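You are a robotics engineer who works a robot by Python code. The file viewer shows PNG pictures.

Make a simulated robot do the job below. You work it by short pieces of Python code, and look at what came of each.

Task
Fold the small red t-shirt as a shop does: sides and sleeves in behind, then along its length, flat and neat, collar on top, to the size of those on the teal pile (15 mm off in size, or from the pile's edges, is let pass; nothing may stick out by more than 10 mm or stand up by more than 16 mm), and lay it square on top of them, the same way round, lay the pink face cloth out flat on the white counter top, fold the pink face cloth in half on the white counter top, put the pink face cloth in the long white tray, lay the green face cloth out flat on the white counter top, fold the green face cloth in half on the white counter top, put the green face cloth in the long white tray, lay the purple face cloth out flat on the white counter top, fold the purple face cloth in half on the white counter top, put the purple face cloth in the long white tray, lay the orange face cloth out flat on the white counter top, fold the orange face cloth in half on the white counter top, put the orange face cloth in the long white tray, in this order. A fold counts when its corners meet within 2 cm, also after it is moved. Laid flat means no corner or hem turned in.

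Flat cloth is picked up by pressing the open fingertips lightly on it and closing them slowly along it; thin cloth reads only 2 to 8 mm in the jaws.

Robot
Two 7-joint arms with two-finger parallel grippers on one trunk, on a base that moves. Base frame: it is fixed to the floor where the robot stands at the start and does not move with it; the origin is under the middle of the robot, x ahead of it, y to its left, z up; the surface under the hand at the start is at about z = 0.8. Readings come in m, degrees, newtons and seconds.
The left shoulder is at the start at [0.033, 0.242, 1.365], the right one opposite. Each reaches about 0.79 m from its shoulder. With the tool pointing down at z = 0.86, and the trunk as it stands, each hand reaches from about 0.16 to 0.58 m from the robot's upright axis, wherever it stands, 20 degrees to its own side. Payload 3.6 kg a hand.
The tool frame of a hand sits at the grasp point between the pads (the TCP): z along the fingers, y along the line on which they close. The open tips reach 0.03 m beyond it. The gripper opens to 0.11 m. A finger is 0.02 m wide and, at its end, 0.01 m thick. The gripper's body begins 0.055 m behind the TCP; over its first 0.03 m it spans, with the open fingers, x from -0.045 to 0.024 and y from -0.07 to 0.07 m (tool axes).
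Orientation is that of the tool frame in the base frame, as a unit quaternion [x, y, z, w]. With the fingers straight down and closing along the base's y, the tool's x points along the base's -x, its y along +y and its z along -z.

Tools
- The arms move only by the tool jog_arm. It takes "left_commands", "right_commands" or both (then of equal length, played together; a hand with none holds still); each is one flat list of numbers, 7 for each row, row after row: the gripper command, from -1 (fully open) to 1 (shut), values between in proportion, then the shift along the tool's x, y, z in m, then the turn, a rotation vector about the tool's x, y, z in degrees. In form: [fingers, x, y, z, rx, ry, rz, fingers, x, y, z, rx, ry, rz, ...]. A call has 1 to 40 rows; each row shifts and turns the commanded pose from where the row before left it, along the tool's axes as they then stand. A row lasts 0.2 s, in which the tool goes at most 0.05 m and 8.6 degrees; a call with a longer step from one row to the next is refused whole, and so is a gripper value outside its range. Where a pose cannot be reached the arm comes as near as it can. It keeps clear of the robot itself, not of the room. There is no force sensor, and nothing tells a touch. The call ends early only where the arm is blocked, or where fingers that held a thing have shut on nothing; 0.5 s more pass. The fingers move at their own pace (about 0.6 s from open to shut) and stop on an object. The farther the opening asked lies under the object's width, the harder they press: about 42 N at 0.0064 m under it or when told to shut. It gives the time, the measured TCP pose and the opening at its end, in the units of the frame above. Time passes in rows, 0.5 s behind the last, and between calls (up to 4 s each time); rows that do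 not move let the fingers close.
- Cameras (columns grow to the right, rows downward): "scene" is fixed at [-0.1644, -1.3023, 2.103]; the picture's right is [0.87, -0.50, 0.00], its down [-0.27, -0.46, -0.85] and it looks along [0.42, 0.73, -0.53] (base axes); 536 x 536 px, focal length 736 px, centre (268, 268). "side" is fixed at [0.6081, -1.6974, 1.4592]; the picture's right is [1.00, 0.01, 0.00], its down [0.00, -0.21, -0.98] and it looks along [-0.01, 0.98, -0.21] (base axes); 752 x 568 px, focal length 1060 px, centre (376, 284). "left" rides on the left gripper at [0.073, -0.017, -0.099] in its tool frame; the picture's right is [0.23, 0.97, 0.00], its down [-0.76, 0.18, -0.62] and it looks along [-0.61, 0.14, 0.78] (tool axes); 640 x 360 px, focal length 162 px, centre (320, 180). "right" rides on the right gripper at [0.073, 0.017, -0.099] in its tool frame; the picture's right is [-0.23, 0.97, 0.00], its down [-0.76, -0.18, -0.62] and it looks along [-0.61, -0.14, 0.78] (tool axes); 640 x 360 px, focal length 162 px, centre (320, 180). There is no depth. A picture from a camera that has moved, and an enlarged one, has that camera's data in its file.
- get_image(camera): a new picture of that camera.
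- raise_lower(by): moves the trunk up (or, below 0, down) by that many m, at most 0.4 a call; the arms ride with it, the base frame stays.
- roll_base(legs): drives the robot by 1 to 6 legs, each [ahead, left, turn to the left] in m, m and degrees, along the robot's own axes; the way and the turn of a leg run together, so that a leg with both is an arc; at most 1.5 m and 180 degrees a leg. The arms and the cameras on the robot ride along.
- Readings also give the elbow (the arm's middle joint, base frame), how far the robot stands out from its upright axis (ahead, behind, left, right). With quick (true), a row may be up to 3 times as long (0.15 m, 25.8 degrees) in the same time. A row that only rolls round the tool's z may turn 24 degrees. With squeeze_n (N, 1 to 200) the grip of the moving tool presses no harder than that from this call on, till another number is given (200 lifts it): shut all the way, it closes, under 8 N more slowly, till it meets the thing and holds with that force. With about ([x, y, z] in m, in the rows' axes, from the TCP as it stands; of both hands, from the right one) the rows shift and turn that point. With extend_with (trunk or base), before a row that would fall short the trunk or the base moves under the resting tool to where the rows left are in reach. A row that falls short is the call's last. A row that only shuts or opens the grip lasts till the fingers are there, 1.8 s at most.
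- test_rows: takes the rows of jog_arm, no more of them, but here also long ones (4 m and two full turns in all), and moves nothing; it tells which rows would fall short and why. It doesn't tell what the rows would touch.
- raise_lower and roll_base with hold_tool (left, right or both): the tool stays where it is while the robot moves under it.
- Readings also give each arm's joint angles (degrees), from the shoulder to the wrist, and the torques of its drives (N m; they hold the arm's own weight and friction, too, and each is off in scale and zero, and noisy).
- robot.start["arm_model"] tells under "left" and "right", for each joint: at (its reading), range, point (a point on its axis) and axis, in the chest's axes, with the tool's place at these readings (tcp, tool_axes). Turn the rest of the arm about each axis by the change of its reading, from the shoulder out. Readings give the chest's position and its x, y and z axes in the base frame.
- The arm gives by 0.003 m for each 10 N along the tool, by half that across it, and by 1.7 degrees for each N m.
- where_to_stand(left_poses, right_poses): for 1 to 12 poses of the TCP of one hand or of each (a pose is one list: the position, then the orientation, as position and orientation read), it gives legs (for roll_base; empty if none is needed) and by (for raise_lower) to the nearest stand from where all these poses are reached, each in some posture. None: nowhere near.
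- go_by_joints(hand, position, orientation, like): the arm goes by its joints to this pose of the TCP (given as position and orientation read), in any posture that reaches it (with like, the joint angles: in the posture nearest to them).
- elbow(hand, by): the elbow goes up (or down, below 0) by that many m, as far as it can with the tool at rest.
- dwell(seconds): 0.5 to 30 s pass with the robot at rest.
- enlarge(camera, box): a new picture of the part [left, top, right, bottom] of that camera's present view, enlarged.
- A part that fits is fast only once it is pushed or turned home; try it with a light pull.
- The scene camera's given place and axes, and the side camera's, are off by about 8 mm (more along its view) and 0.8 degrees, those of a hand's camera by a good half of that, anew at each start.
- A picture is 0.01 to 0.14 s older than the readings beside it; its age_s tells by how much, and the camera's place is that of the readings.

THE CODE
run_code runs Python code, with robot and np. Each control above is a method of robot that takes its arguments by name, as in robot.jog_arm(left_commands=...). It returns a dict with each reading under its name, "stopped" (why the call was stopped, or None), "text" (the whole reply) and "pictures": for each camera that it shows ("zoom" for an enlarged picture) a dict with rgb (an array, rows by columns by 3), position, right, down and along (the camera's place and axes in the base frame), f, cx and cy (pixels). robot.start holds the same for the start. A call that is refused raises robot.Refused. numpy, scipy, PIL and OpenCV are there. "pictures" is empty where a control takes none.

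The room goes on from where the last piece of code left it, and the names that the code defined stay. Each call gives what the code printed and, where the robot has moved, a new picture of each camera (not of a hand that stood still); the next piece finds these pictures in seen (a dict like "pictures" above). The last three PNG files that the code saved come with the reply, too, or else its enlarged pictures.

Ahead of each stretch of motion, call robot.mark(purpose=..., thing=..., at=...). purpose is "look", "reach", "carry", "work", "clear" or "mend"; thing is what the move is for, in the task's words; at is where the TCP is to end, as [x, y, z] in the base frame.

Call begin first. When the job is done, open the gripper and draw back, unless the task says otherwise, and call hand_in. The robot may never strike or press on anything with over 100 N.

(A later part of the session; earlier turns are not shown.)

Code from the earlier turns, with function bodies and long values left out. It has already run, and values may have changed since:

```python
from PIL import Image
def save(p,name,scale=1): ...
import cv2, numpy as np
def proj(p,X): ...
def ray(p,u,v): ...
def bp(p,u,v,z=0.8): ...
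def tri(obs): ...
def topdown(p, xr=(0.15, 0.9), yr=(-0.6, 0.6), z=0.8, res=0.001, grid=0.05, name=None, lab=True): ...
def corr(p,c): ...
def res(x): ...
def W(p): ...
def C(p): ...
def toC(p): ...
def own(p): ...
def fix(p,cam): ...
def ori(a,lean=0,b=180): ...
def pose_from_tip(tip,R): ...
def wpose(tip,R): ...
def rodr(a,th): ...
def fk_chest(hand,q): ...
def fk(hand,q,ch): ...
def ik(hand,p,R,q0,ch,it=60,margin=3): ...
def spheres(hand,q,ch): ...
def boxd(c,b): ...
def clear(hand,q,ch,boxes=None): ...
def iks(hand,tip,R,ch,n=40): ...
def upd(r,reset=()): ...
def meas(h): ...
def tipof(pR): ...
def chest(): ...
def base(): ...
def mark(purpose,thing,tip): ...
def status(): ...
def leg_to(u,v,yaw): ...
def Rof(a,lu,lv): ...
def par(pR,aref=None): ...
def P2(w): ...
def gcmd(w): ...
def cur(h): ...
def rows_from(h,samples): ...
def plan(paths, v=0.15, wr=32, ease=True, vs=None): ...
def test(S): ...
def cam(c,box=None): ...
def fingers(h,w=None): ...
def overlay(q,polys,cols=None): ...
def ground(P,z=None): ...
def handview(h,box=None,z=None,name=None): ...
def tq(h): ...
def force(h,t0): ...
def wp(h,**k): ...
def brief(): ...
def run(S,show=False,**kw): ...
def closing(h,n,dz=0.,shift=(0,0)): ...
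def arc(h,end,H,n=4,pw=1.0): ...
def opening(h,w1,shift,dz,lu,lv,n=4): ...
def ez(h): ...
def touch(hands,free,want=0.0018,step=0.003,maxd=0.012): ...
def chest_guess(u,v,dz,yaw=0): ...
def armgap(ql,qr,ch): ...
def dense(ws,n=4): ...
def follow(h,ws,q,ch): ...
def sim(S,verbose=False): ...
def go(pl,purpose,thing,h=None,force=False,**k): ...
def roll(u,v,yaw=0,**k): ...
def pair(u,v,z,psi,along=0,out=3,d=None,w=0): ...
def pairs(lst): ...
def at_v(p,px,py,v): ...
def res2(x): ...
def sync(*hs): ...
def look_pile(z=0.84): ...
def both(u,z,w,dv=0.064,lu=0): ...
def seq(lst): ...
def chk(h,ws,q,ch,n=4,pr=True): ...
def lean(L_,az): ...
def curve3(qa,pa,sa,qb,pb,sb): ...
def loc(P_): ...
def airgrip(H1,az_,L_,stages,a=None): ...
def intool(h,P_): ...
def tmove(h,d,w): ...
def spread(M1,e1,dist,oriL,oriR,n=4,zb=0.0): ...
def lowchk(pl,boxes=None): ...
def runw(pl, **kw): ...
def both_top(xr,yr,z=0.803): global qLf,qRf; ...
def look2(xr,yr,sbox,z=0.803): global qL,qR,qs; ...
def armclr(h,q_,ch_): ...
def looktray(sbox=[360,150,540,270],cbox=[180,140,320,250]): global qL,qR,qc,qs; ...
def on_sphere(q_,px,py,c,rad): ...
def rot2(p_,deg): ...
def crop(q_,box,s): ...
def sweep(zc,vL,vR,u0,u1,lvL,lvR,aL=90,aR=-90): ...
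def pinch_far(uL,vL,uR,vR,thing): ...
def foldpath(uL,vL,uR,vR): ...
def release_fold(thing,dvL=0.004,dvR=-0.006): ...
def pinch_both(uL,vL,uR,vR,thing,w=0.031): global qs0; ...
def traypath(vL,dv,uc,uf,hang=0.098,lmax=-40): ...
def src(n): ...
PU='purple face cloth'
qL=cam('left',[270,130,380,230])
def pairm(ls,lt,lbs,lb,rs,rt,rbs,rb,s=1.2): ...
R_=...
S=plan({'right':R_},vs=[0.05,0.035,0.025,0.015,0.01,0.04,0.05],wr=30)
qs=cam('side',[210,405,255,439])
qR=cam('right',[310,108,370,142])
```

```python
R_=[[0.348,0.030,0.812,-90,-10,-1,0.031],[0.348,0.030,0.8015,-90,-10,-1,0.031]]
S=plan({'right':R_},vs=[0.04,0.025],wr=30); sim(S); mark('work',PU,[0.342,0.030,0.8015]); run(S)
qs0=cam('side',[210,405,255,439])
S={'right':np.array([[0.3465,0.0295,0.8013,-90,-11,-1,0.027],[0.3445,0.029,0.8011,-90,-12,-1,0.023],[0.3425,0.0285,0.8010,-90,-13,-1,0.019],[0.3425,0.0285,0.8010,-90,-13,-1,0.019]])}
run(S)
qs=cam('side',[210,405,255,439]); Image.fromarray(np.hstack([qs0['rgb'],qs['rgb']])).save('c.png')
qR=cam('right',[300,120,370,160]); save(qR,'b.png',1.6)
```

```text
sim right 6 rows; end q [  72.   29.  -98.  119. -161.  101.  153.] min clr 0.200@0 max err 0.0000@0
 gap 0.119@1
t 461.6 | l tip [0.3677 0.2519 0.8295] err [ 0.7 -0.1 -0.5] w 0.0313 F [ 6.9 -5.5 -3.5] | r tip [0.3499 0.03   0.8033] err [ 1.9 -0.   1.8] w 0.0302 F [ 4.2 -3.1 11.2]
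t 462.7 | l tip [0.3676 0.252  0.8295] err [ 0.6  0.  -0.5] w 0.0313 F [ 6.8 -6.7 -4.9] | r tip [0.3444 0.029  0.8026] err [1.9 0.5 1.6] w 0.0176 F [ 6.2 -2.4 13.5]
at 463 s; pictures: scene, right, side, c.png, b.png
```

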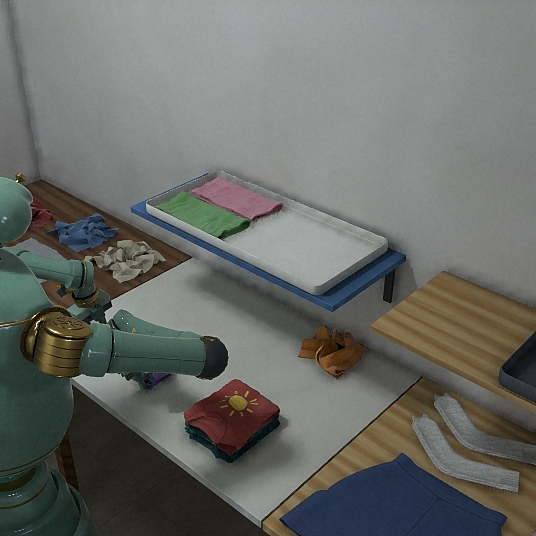

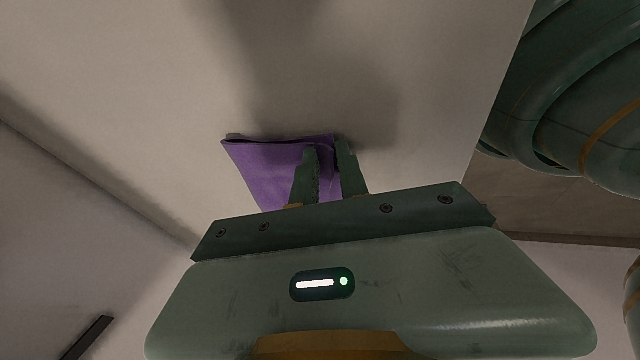

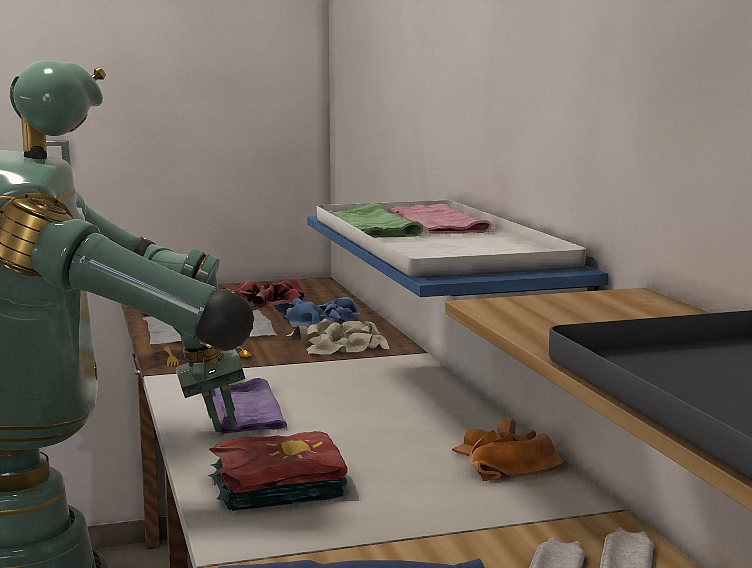

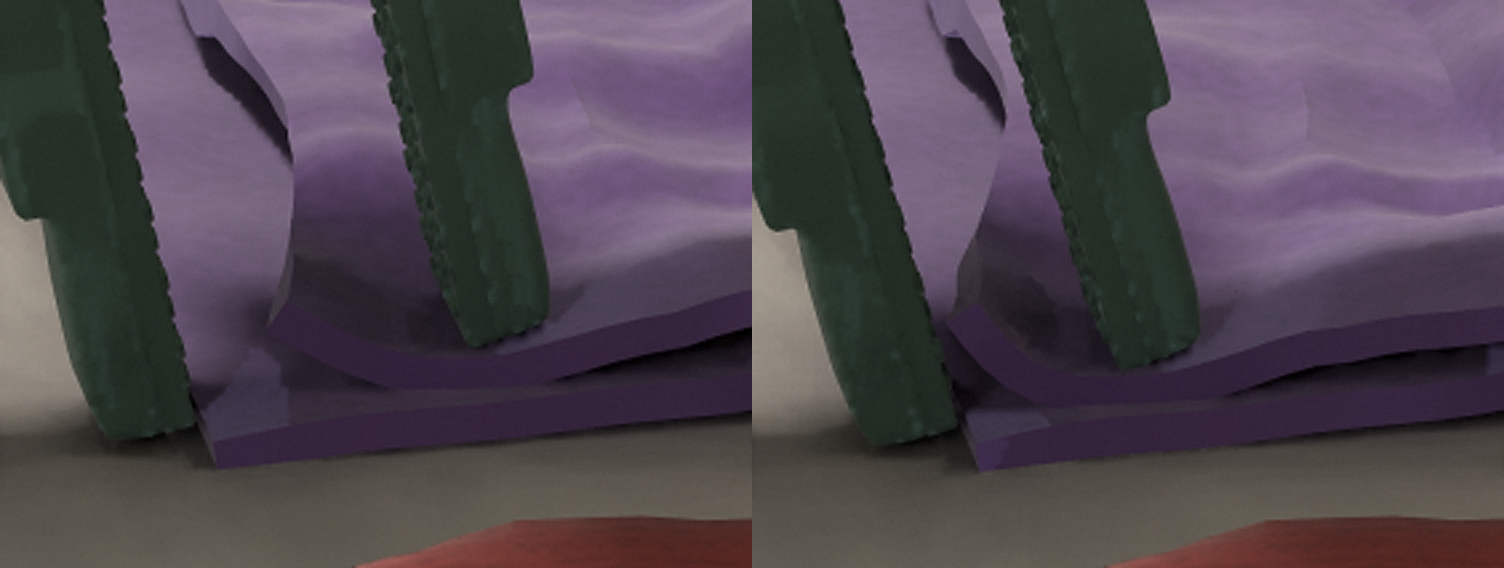

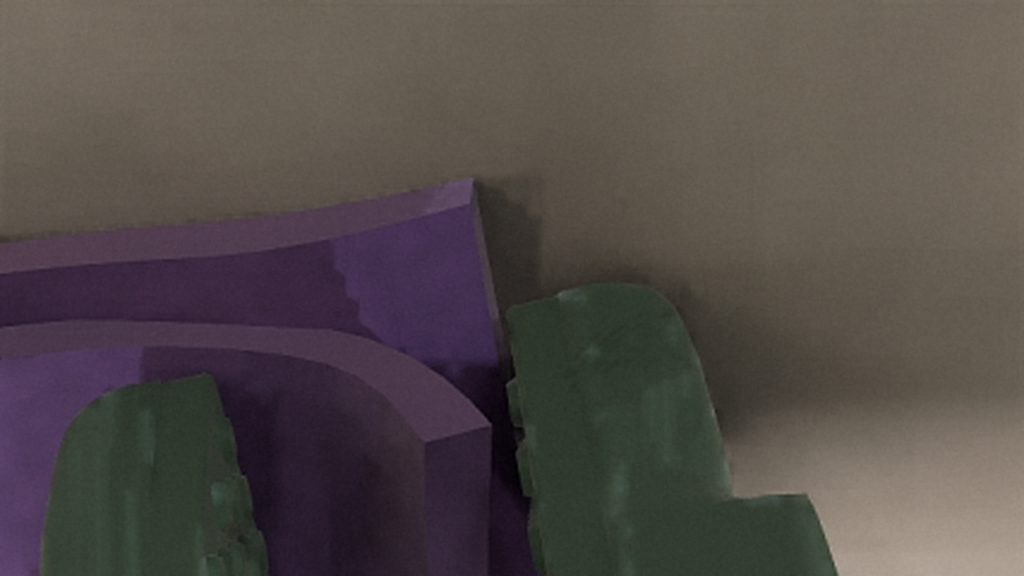

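```python
R_=[[0.3415,0.0285,0.807,-90,-11,-1,0.021],[0.340,0.0285,0.817,-90,-10,-1,0.028],[0.343,0.028,0.826,-90,-10,-1,0.032]]
S=plan({'right':R_},vs=[0.03,0.04,0.04],wr=30); mark('clear',PU,R_[-1][:3]); run(S); upd(robot.dwell(seconds=0.8))
look2((0.28,0.54),(-0.04,0.32),[195,360,315,450])
```

```text
t 463.9 | l tip [0.3678 0.2521 0.8296] err [ 0.8  0.1 -0.4] w 0.0313 F [ 5.9 -5.2 -2.7] | r tip [0.344  0.0281 0.8261] err [1.  0.1 0.1] w 0.0302 F [ 3.2 -1.2  7. ]
at 465 s; pictures: scene, right, side, b.png, c.png, a.png
```

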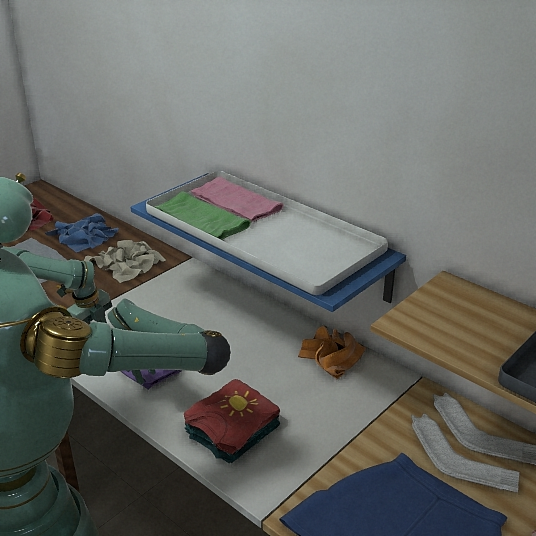

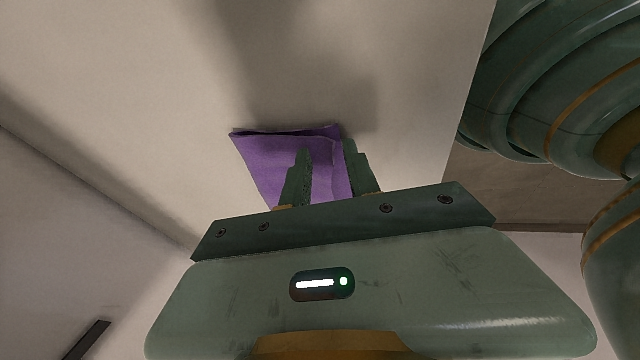

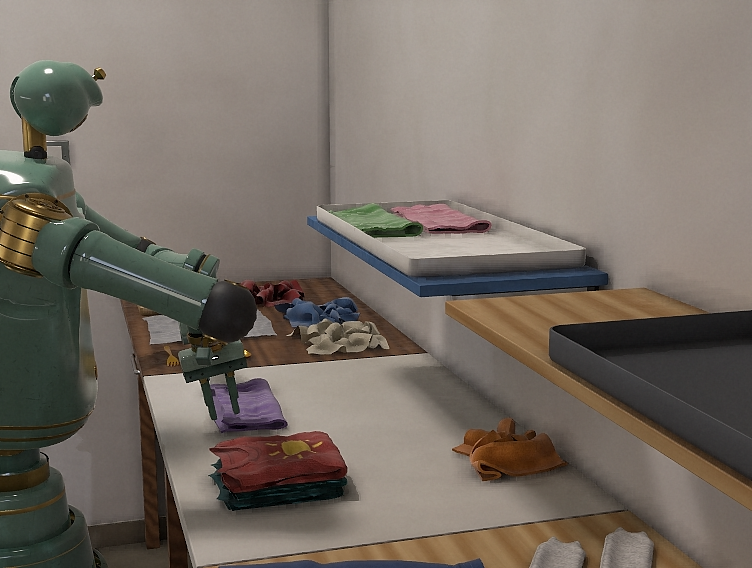

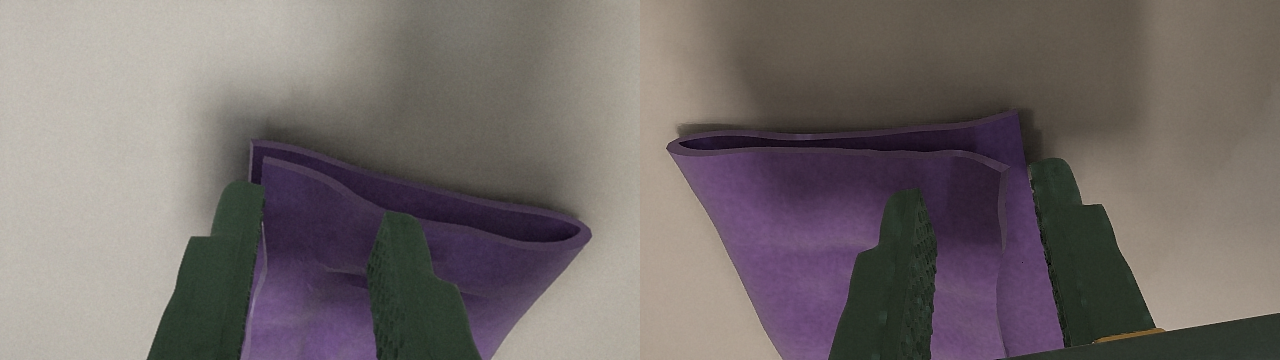

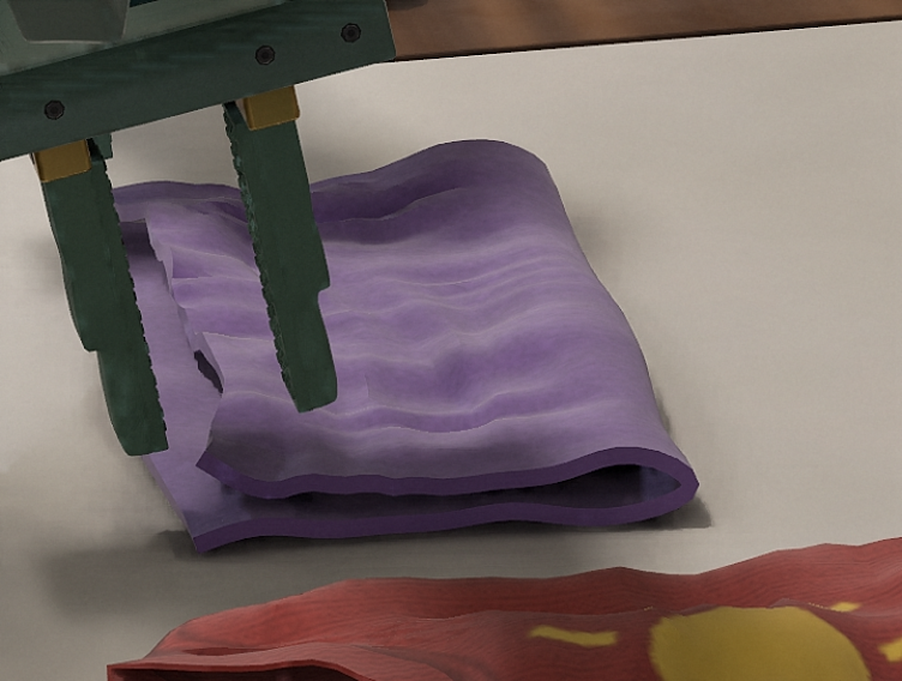

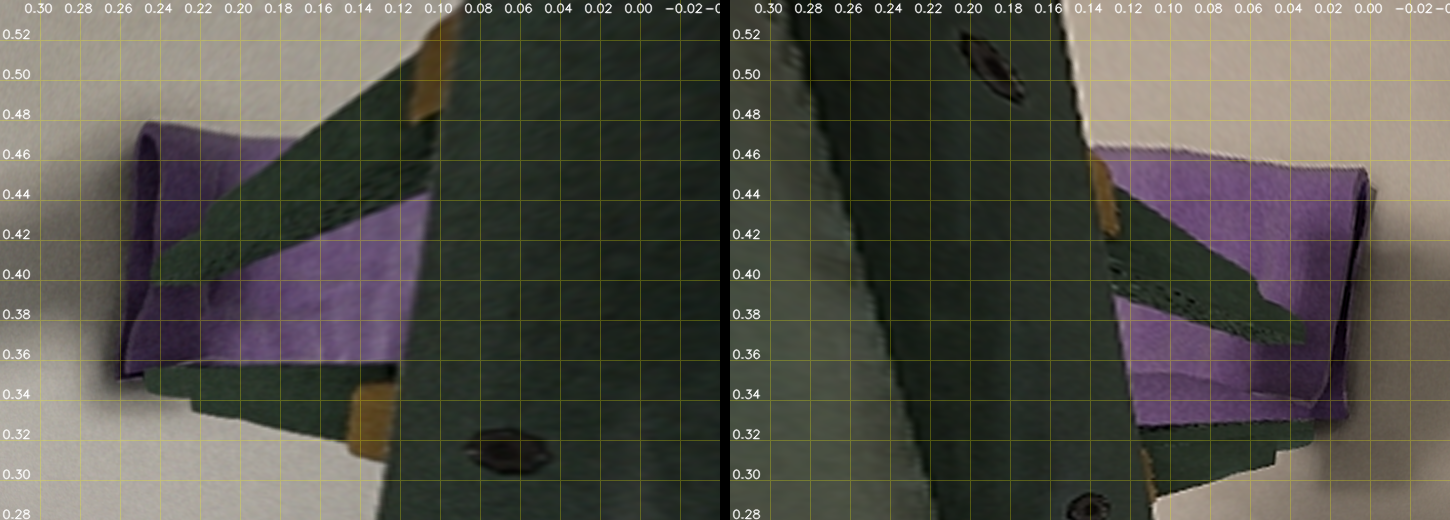

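```python
P4=pairm((105,196),(263,158),(94,228),(251,141),(201,458),(1004,170),(196,545),(1016,113))
qs=cam('side',[210,405,255,439]); save(qs,'c.png',1.4)
qR=cam('right',[305,112,365,146]); save(qR,'b.png',1.6)
```

```text
Lt [0.3506 0.2606 0.8092] 0.0024
Lb [0.3473 0.261  0.8003] 0.0022
Rt [0.3372 0.0234 0.8158] 0.0016
Rb [0.3338 0.014  0.7974] 0.0018
left [ 0.0033 -0.0004  0.0089] 0.0095 right [0.0035 0.0094 0.0184] 0.0209
at 465 s; pictures: c.png, b.png
```

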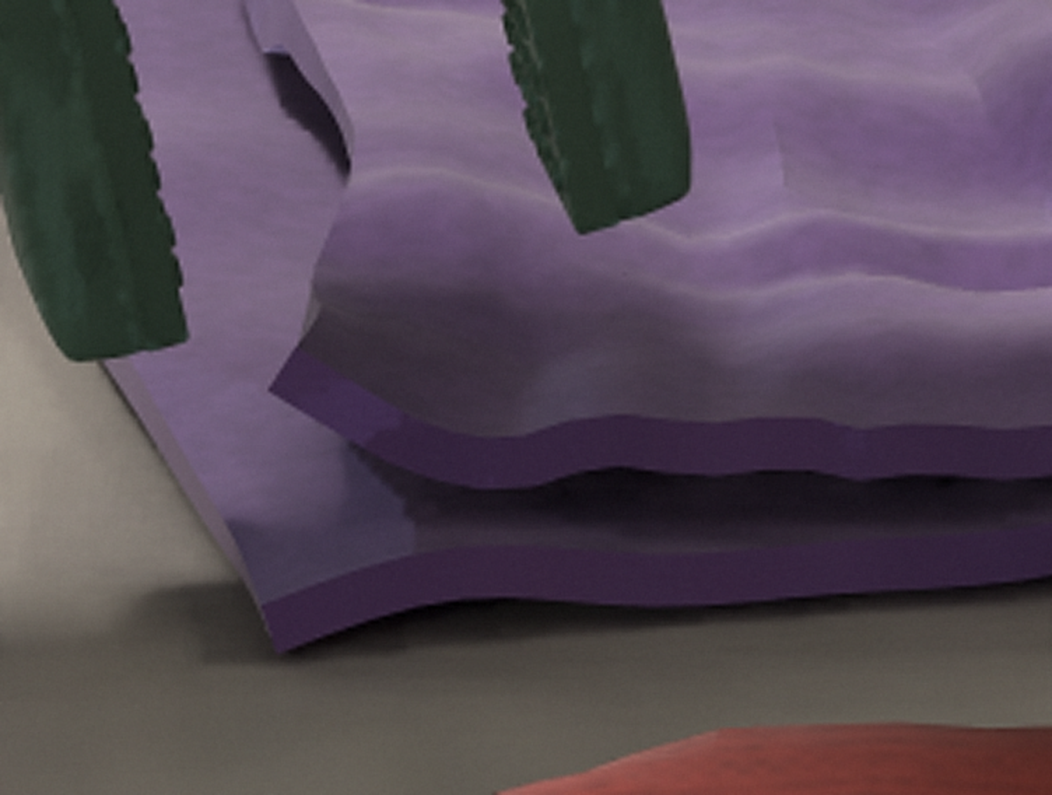

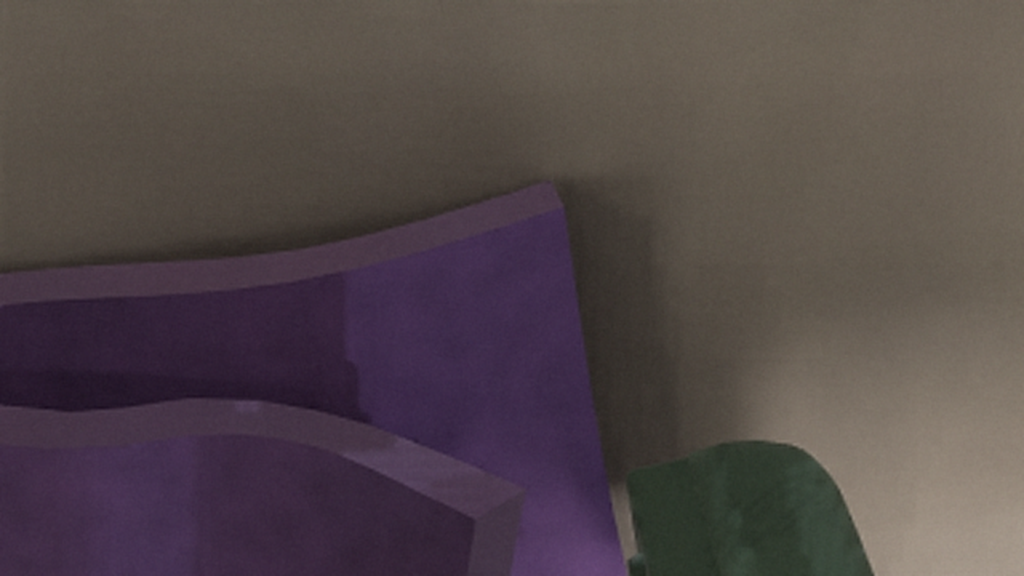

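```python
R_=[[0.3525,0.031,0.819,-90,-2,-1,0.026],[0.352,0.031,0.8035,-90,0,0,0.026]]
S=plan({'right':R_},vs=[0.04,0.025],wr=30); sim(S); mark('mend',PU,R_[-1][:3]); run(S)
qs0=cam('side',[210,405,255,439]); save(qs0,'c.png',1.4)
qR=cam('right',[295,122,360,159]); save(qR,'b.png',1.6)
```

```text
sim right 7 rows; end q [  75.   27.  -97.  112. -146.   98.  147.] min clr 0.178@4 max err 0.0000@0
 gap 0.114@6
t 466.5 | l tip [0.3677 0.2521 0.8296] err [ 0.7  0.1 -0.4] w 0.0313 F [ 6.  -5.  -2.7] | r tip [0.3535 0.031  0.8044] err [1.5 0.  0.9] w 0.0263 F [ 3.7 -1.7  9.6]
at 466 s; pictures: scene, right, side, c.png, b.png
```

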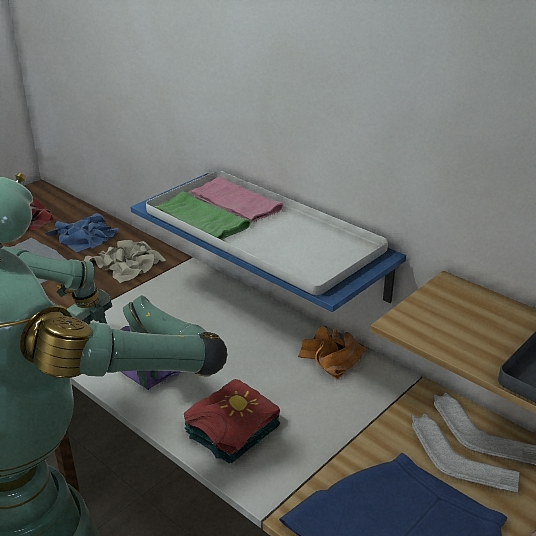

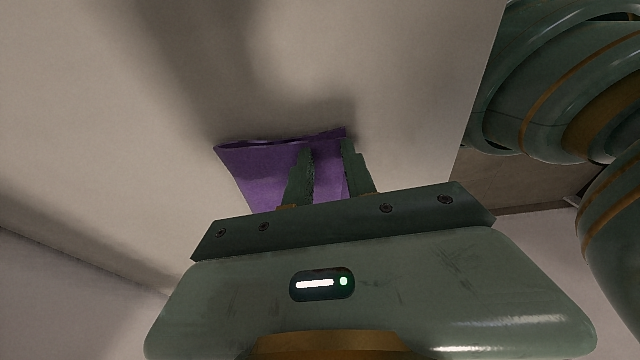

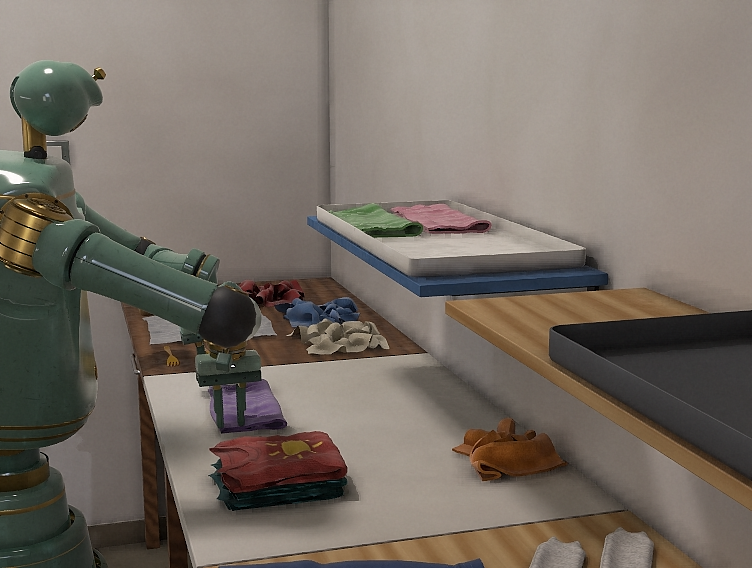

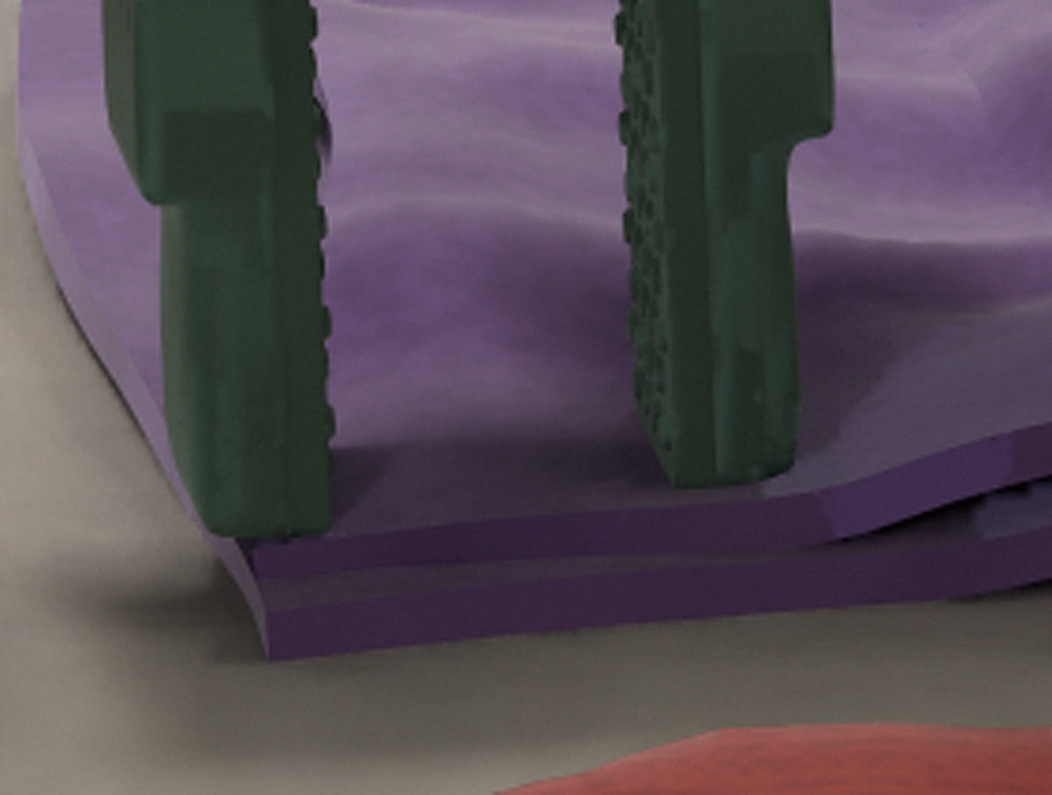

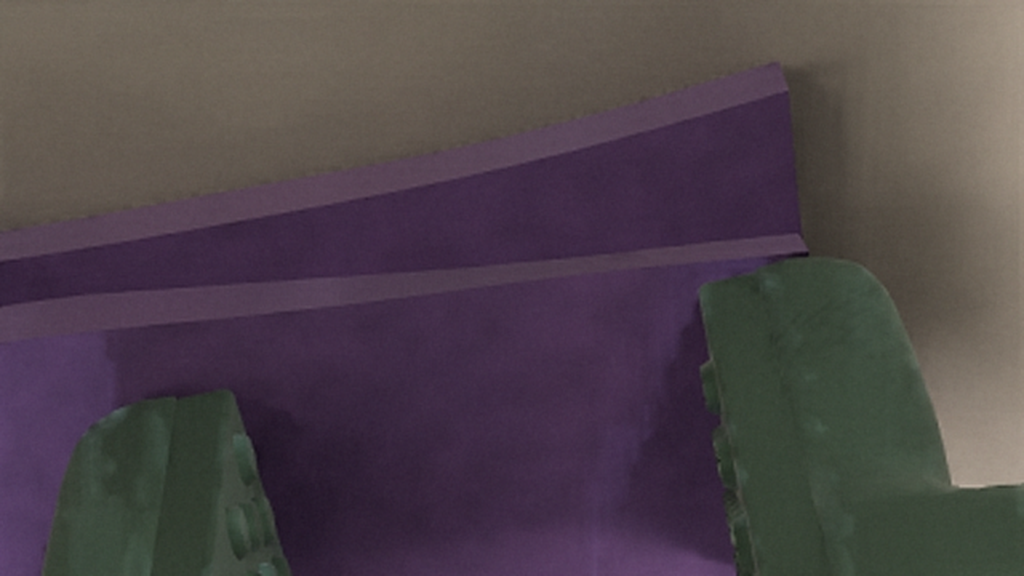

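```python
S={'right':np.array([[0.352,0.031,0.8025,-90,2,0,0.026],[0.354,0.031,0.8025,-90,2,0,0.0215],[0.356,0.031,0.8025,-90,2,0,0.017],[0.358,0.031,0.8025,-90,2,0,0.013],[0.358,0.031,0.8025,-90,2,0,0.013]])}
run(S)
qs0=cam('side',[210,405,255,439]); save(qs0,'c.png',1.4)
qR=cam('right',[295,122,360,159]); save(qR,'b.png',1.6)
```

```text
t 467.5 | l tip [0.3675 0.2521 0.8296] err [ 0.5  0.1 -0.4] w 0.0313 F [ 6.5 -5.7 -3.7] | r tip [0.3585 0.0311 0.805 ] err [0.5 0.1 2.5] w 0.0115 F [ 0.9 -1.5 10.1]
at 468 s; pictures: scene, right, side, c.png, b.png
```

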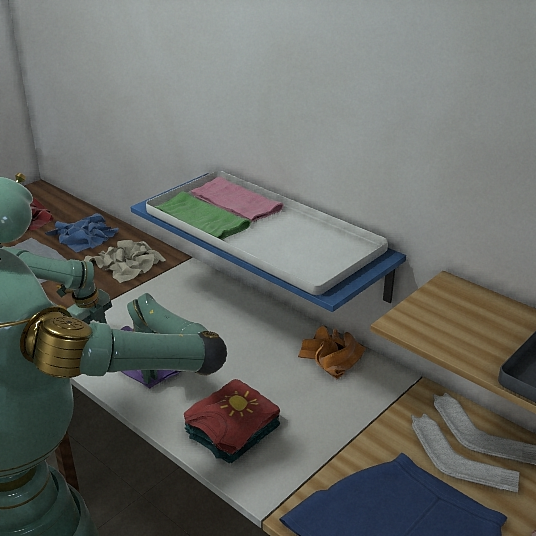

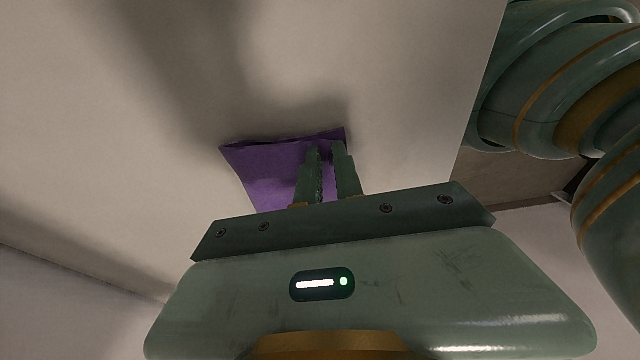

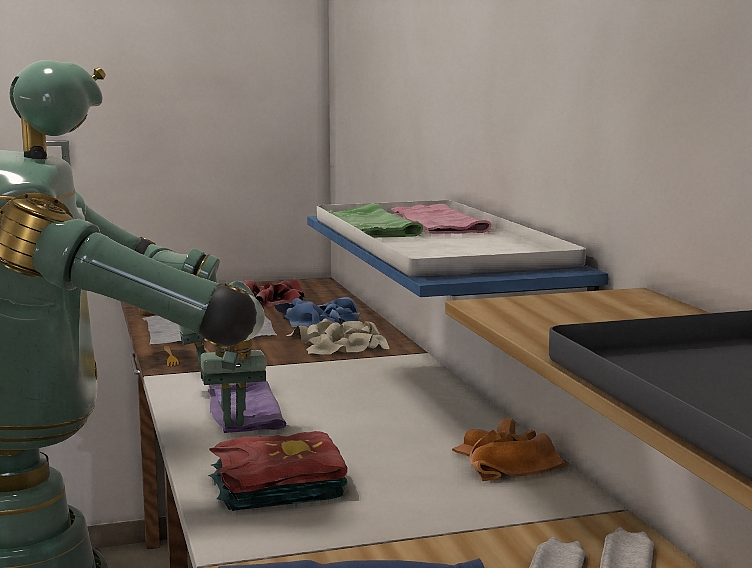

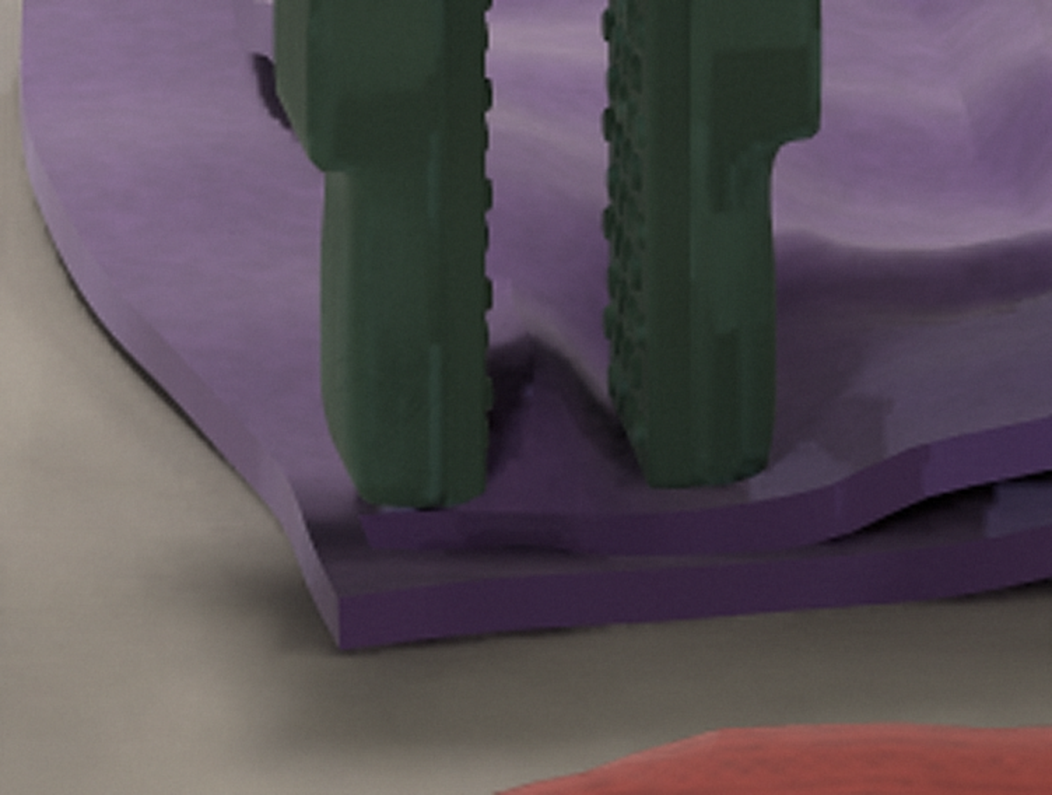

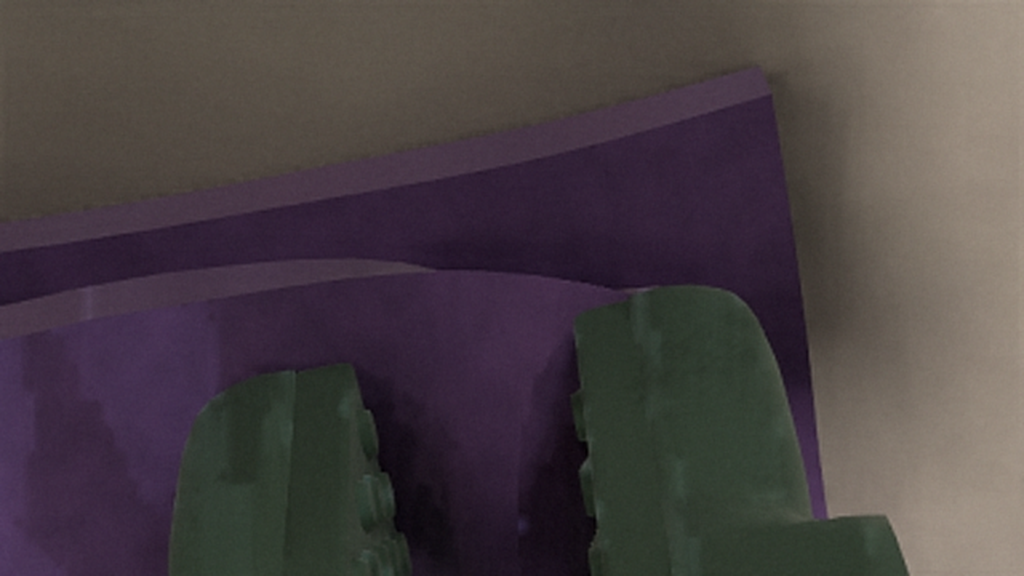

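```python
R_=[[0.355,0.031,0.8045,-90,1,0,0.019],[0.352,0.030,0.808,-90,-2,0,0.025],[0.349,0.029,0.817,-90,-6,-1,0.030],[0.347,0.028,0.826,-90,-10,-1,0.032]]
S=plan({'right':R_},vs=[0.012,0.018,0.035,0.04],wr=30); run(S); upd(robot.dwell(seconds=0.8))
qs=cam('side',[210,405,255,439]); save(qs,'c.png',1.4)
qR=cam('right',[305,112,365,146]); save(qR,'b.png',1.6)
```

```text
t 469.5 | l tip [0.3678 0.252  0.8296] err [ 0.8 -0.  -0.4] w 0.0313 F [ 5.8 -5.  -2.8] | r tip [0.348  0.0279 0.8259] err [ 1.  -0.1 -0.1] w 0.0328 F [ 1.6 -1.7  7.3]
at 470 s; pictures: scene, right, side, c.png, b.png
```

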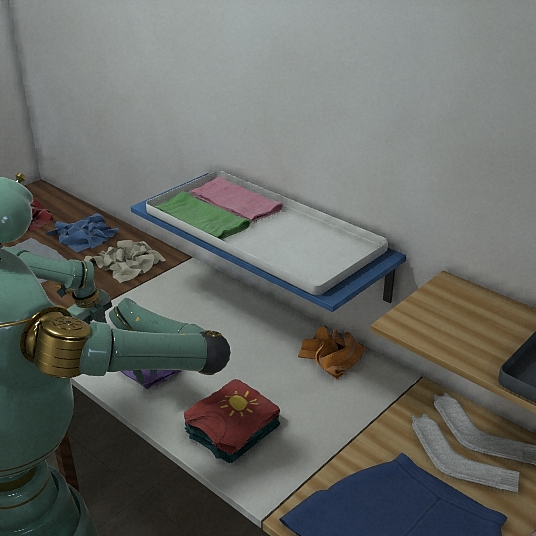

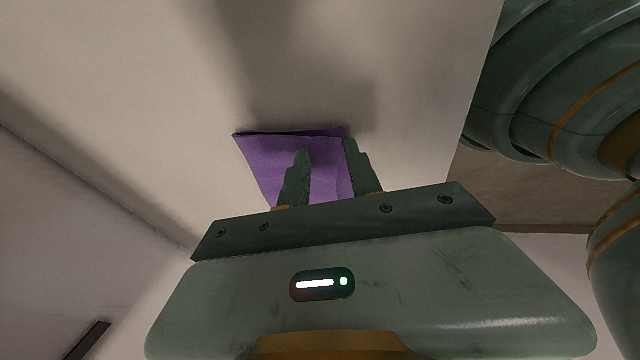

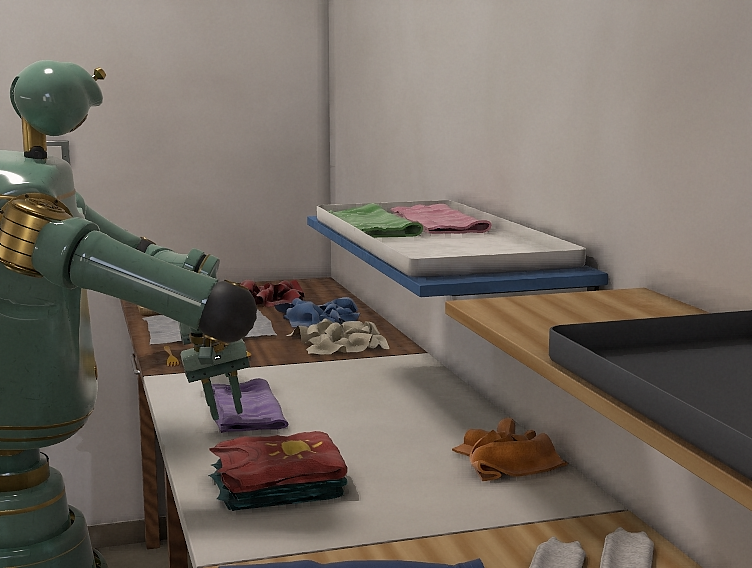

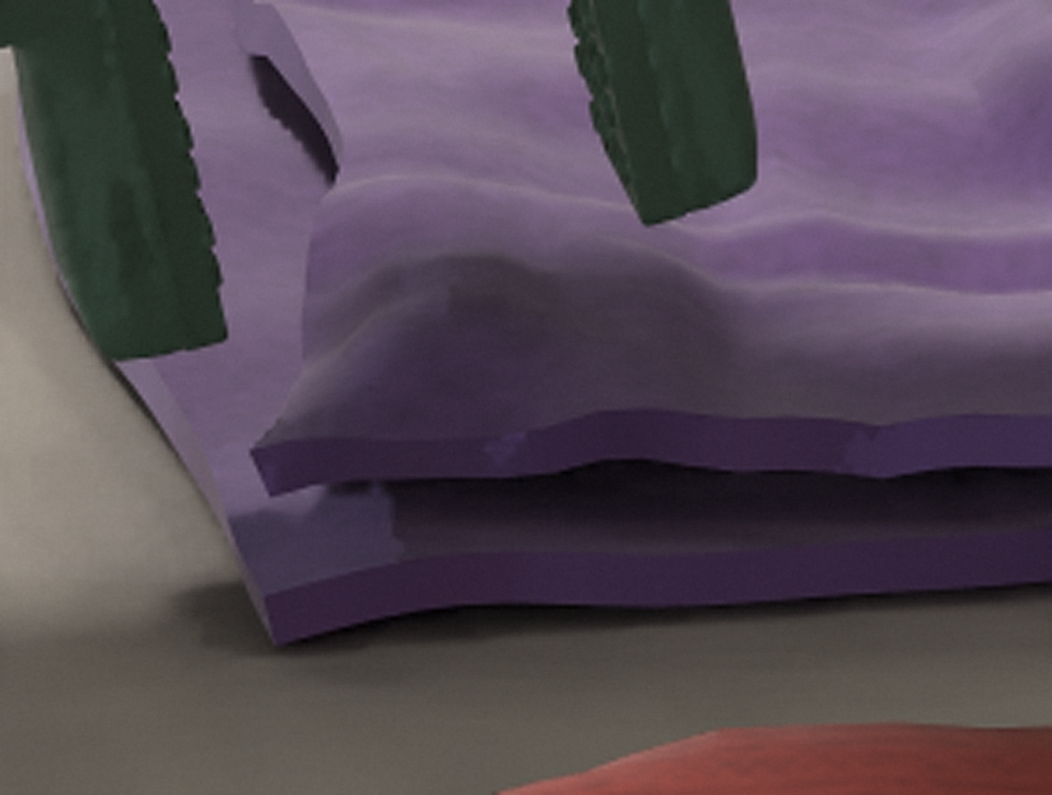

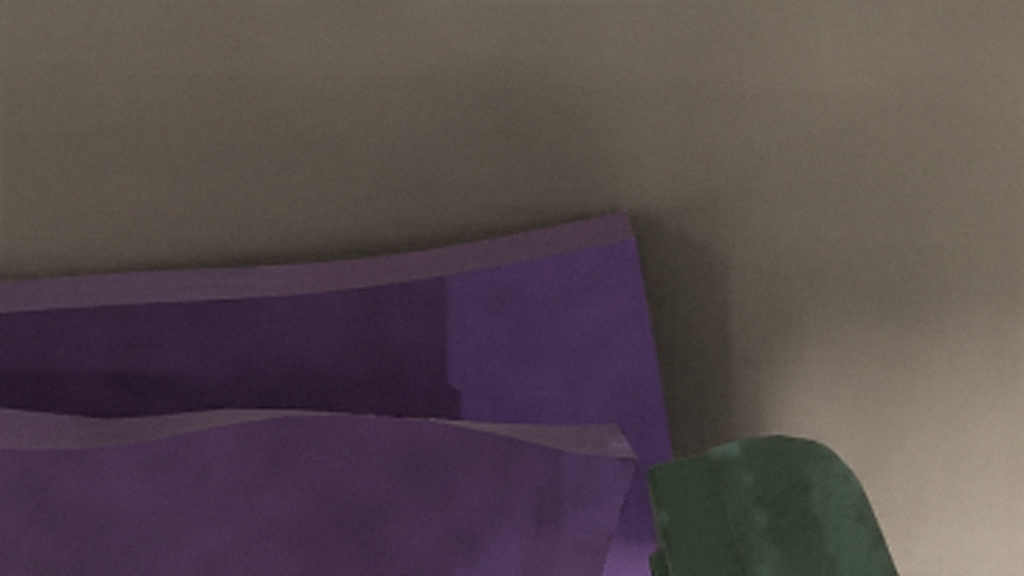

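```python
X1,_=tri([(qs,261/1.4,473/1.4),(qR,627/1.6,441/1.6)]); X2,_=tri([(qs,270/1.4,620/1.4),(qR,629/1.6,226/1.6)]); print(X1,X2,np.linalg.norm(X1-X2))
uL,vL,uR,vR,w=0.3600,0.2495,0.3460,0.0285,0.035
pl={'left':[[uL,vL,0.812,90,-8,2,w],[uL,vL,0.8005,90,-7.5,1,w]],'right':[[uR,vR,0.812,-90,-8,-2,w],[uR,vR,0.8005,-90,-7.5,-1,w]]}
S=plan(pl,vs=[0.04,0.025],wr=30); sim(S); mark('reach',PU,pl['left'][-1][:3]); run(S)
def lookpinch():
    global qL,qR,qs
    qL=cam('left',[290,125,360,164]); qR=cam('right',[290,125,360,164]); Image.fromarray(np.hstack([qL['rgb'],qR['rgb']])).save('b.png')
    qs=cam('side',[208,405,258,443]); save(qs,'c.png',1.1)
lookpinch()
```

```text
[0.3349 0.0245 0.8066] [0.334  0.0154 0.7974] 0.012995762583621326
 sim left 7 rows; end q [  53.   40.  -74.  121.   83. -111.   21.] min clr 0.185@0 max err 0.0000@0
 sim right 7 rows; end q [  74.   29.  -99.  118. -156.   98.  154.] min clr 0.194@0 max err 0.0000@0
 gap 0.113@6
t 472.5 | l tip [0.3608 0.2492 0.8018] err [ 0.8 -0.3  1.3] w 0.0346 F [ 6.8 -5.5  0.1] | r tip [0.3474 0.0282 0.8015] err [ 1.4 -0.3  1. ] w 0.0328 F [ 4.  -2.2 10.6]
at 473 s; pictures: scene, right, left, side, b.png, c.png
```

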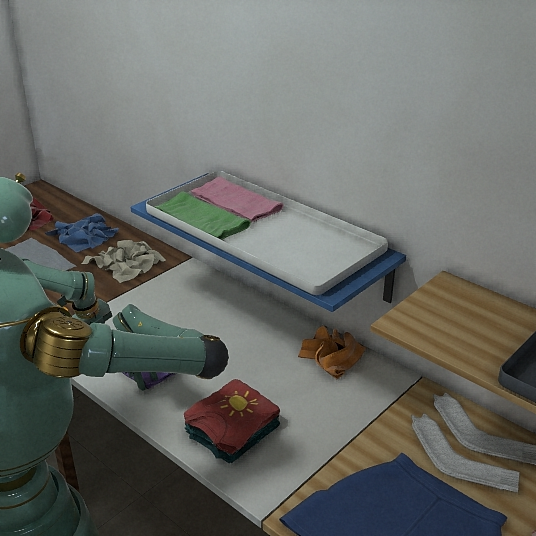

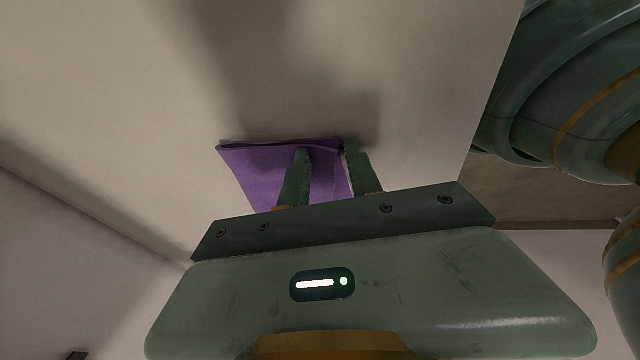

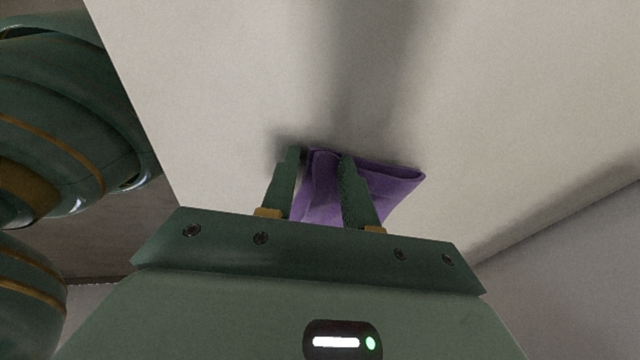

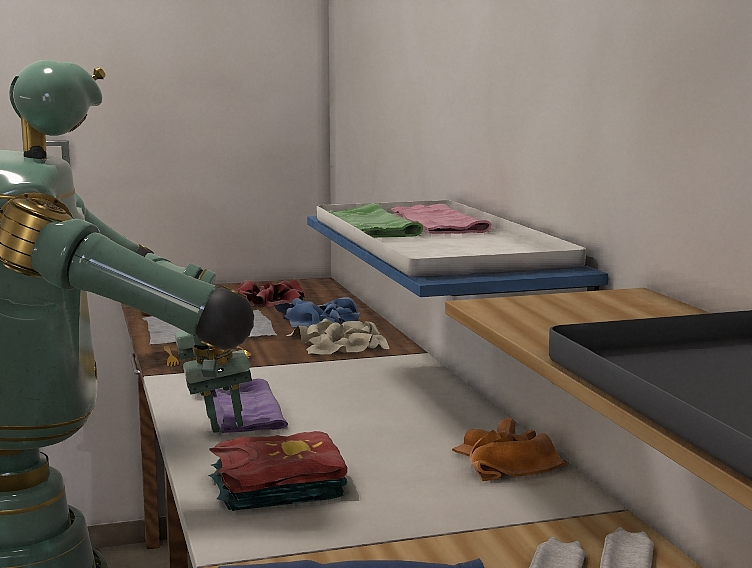

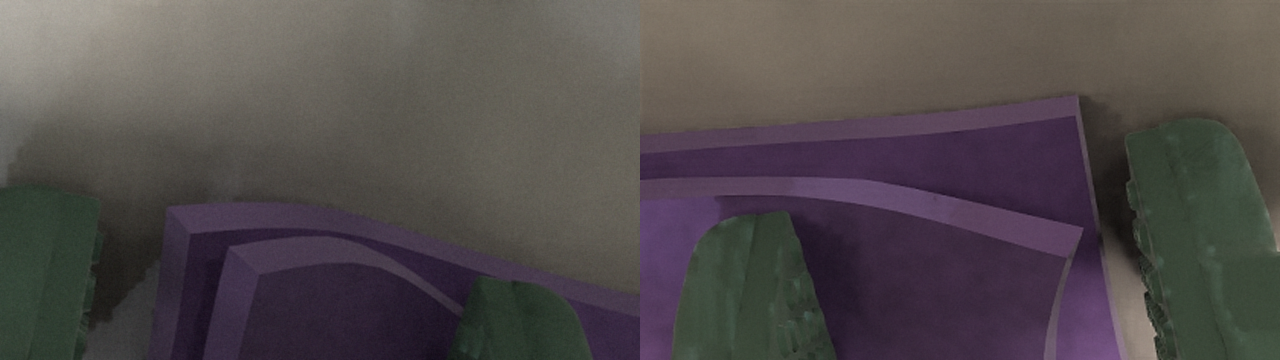

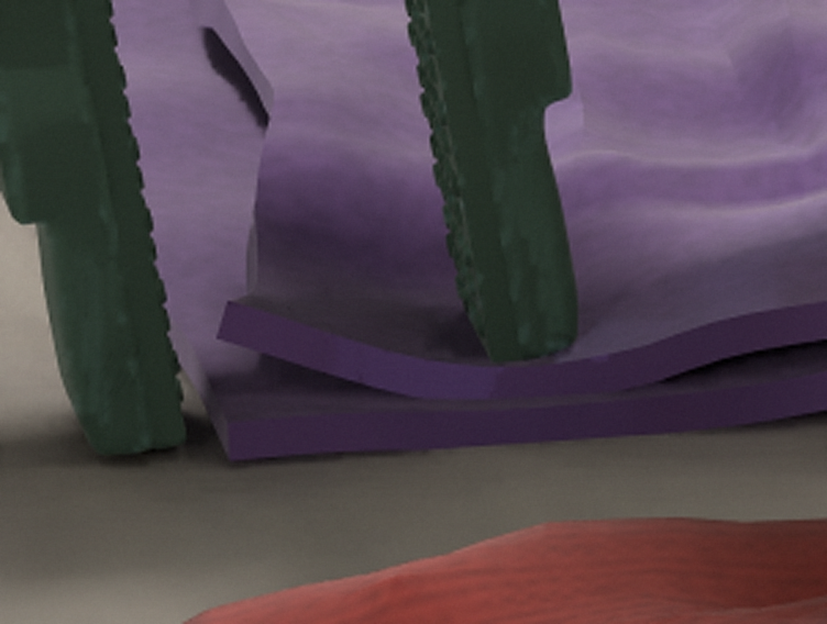

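```python
def scoop(uf,st):
    S={}
    for h in uf:
        c=cur(h); S[h]=np.array([[uf[h]-max(w,0.005)/2*np.cos(np.radians(L)),c[1],z,c[3],-L,c[5],w] for w,L,z in st])
    return S
UF={'left':0.3772,'right':0.3625}
run(scoop(UF,[(0.029,8.5,0.7995),(0.025,10,0.7995),(0.021,11.5,0.7995),(0.017,13,0.7995),(0.017,13,0.7995)]))
lookpinch()
```

```text
t 473.6 | l tip [0.3668 0.2493 0.802 ] err [-2.1 -0.2  2.5] w 0.0162 F [ 2.8 -3.8  4.5] | r tip [0.353  0.0287 0.802 ] err [-1.2  0.2  2.5] w 0.0162 F [-0.2 -2.3 12.8]
at 474 s; pictures: scene, right, left, side, b.png, c.png
```

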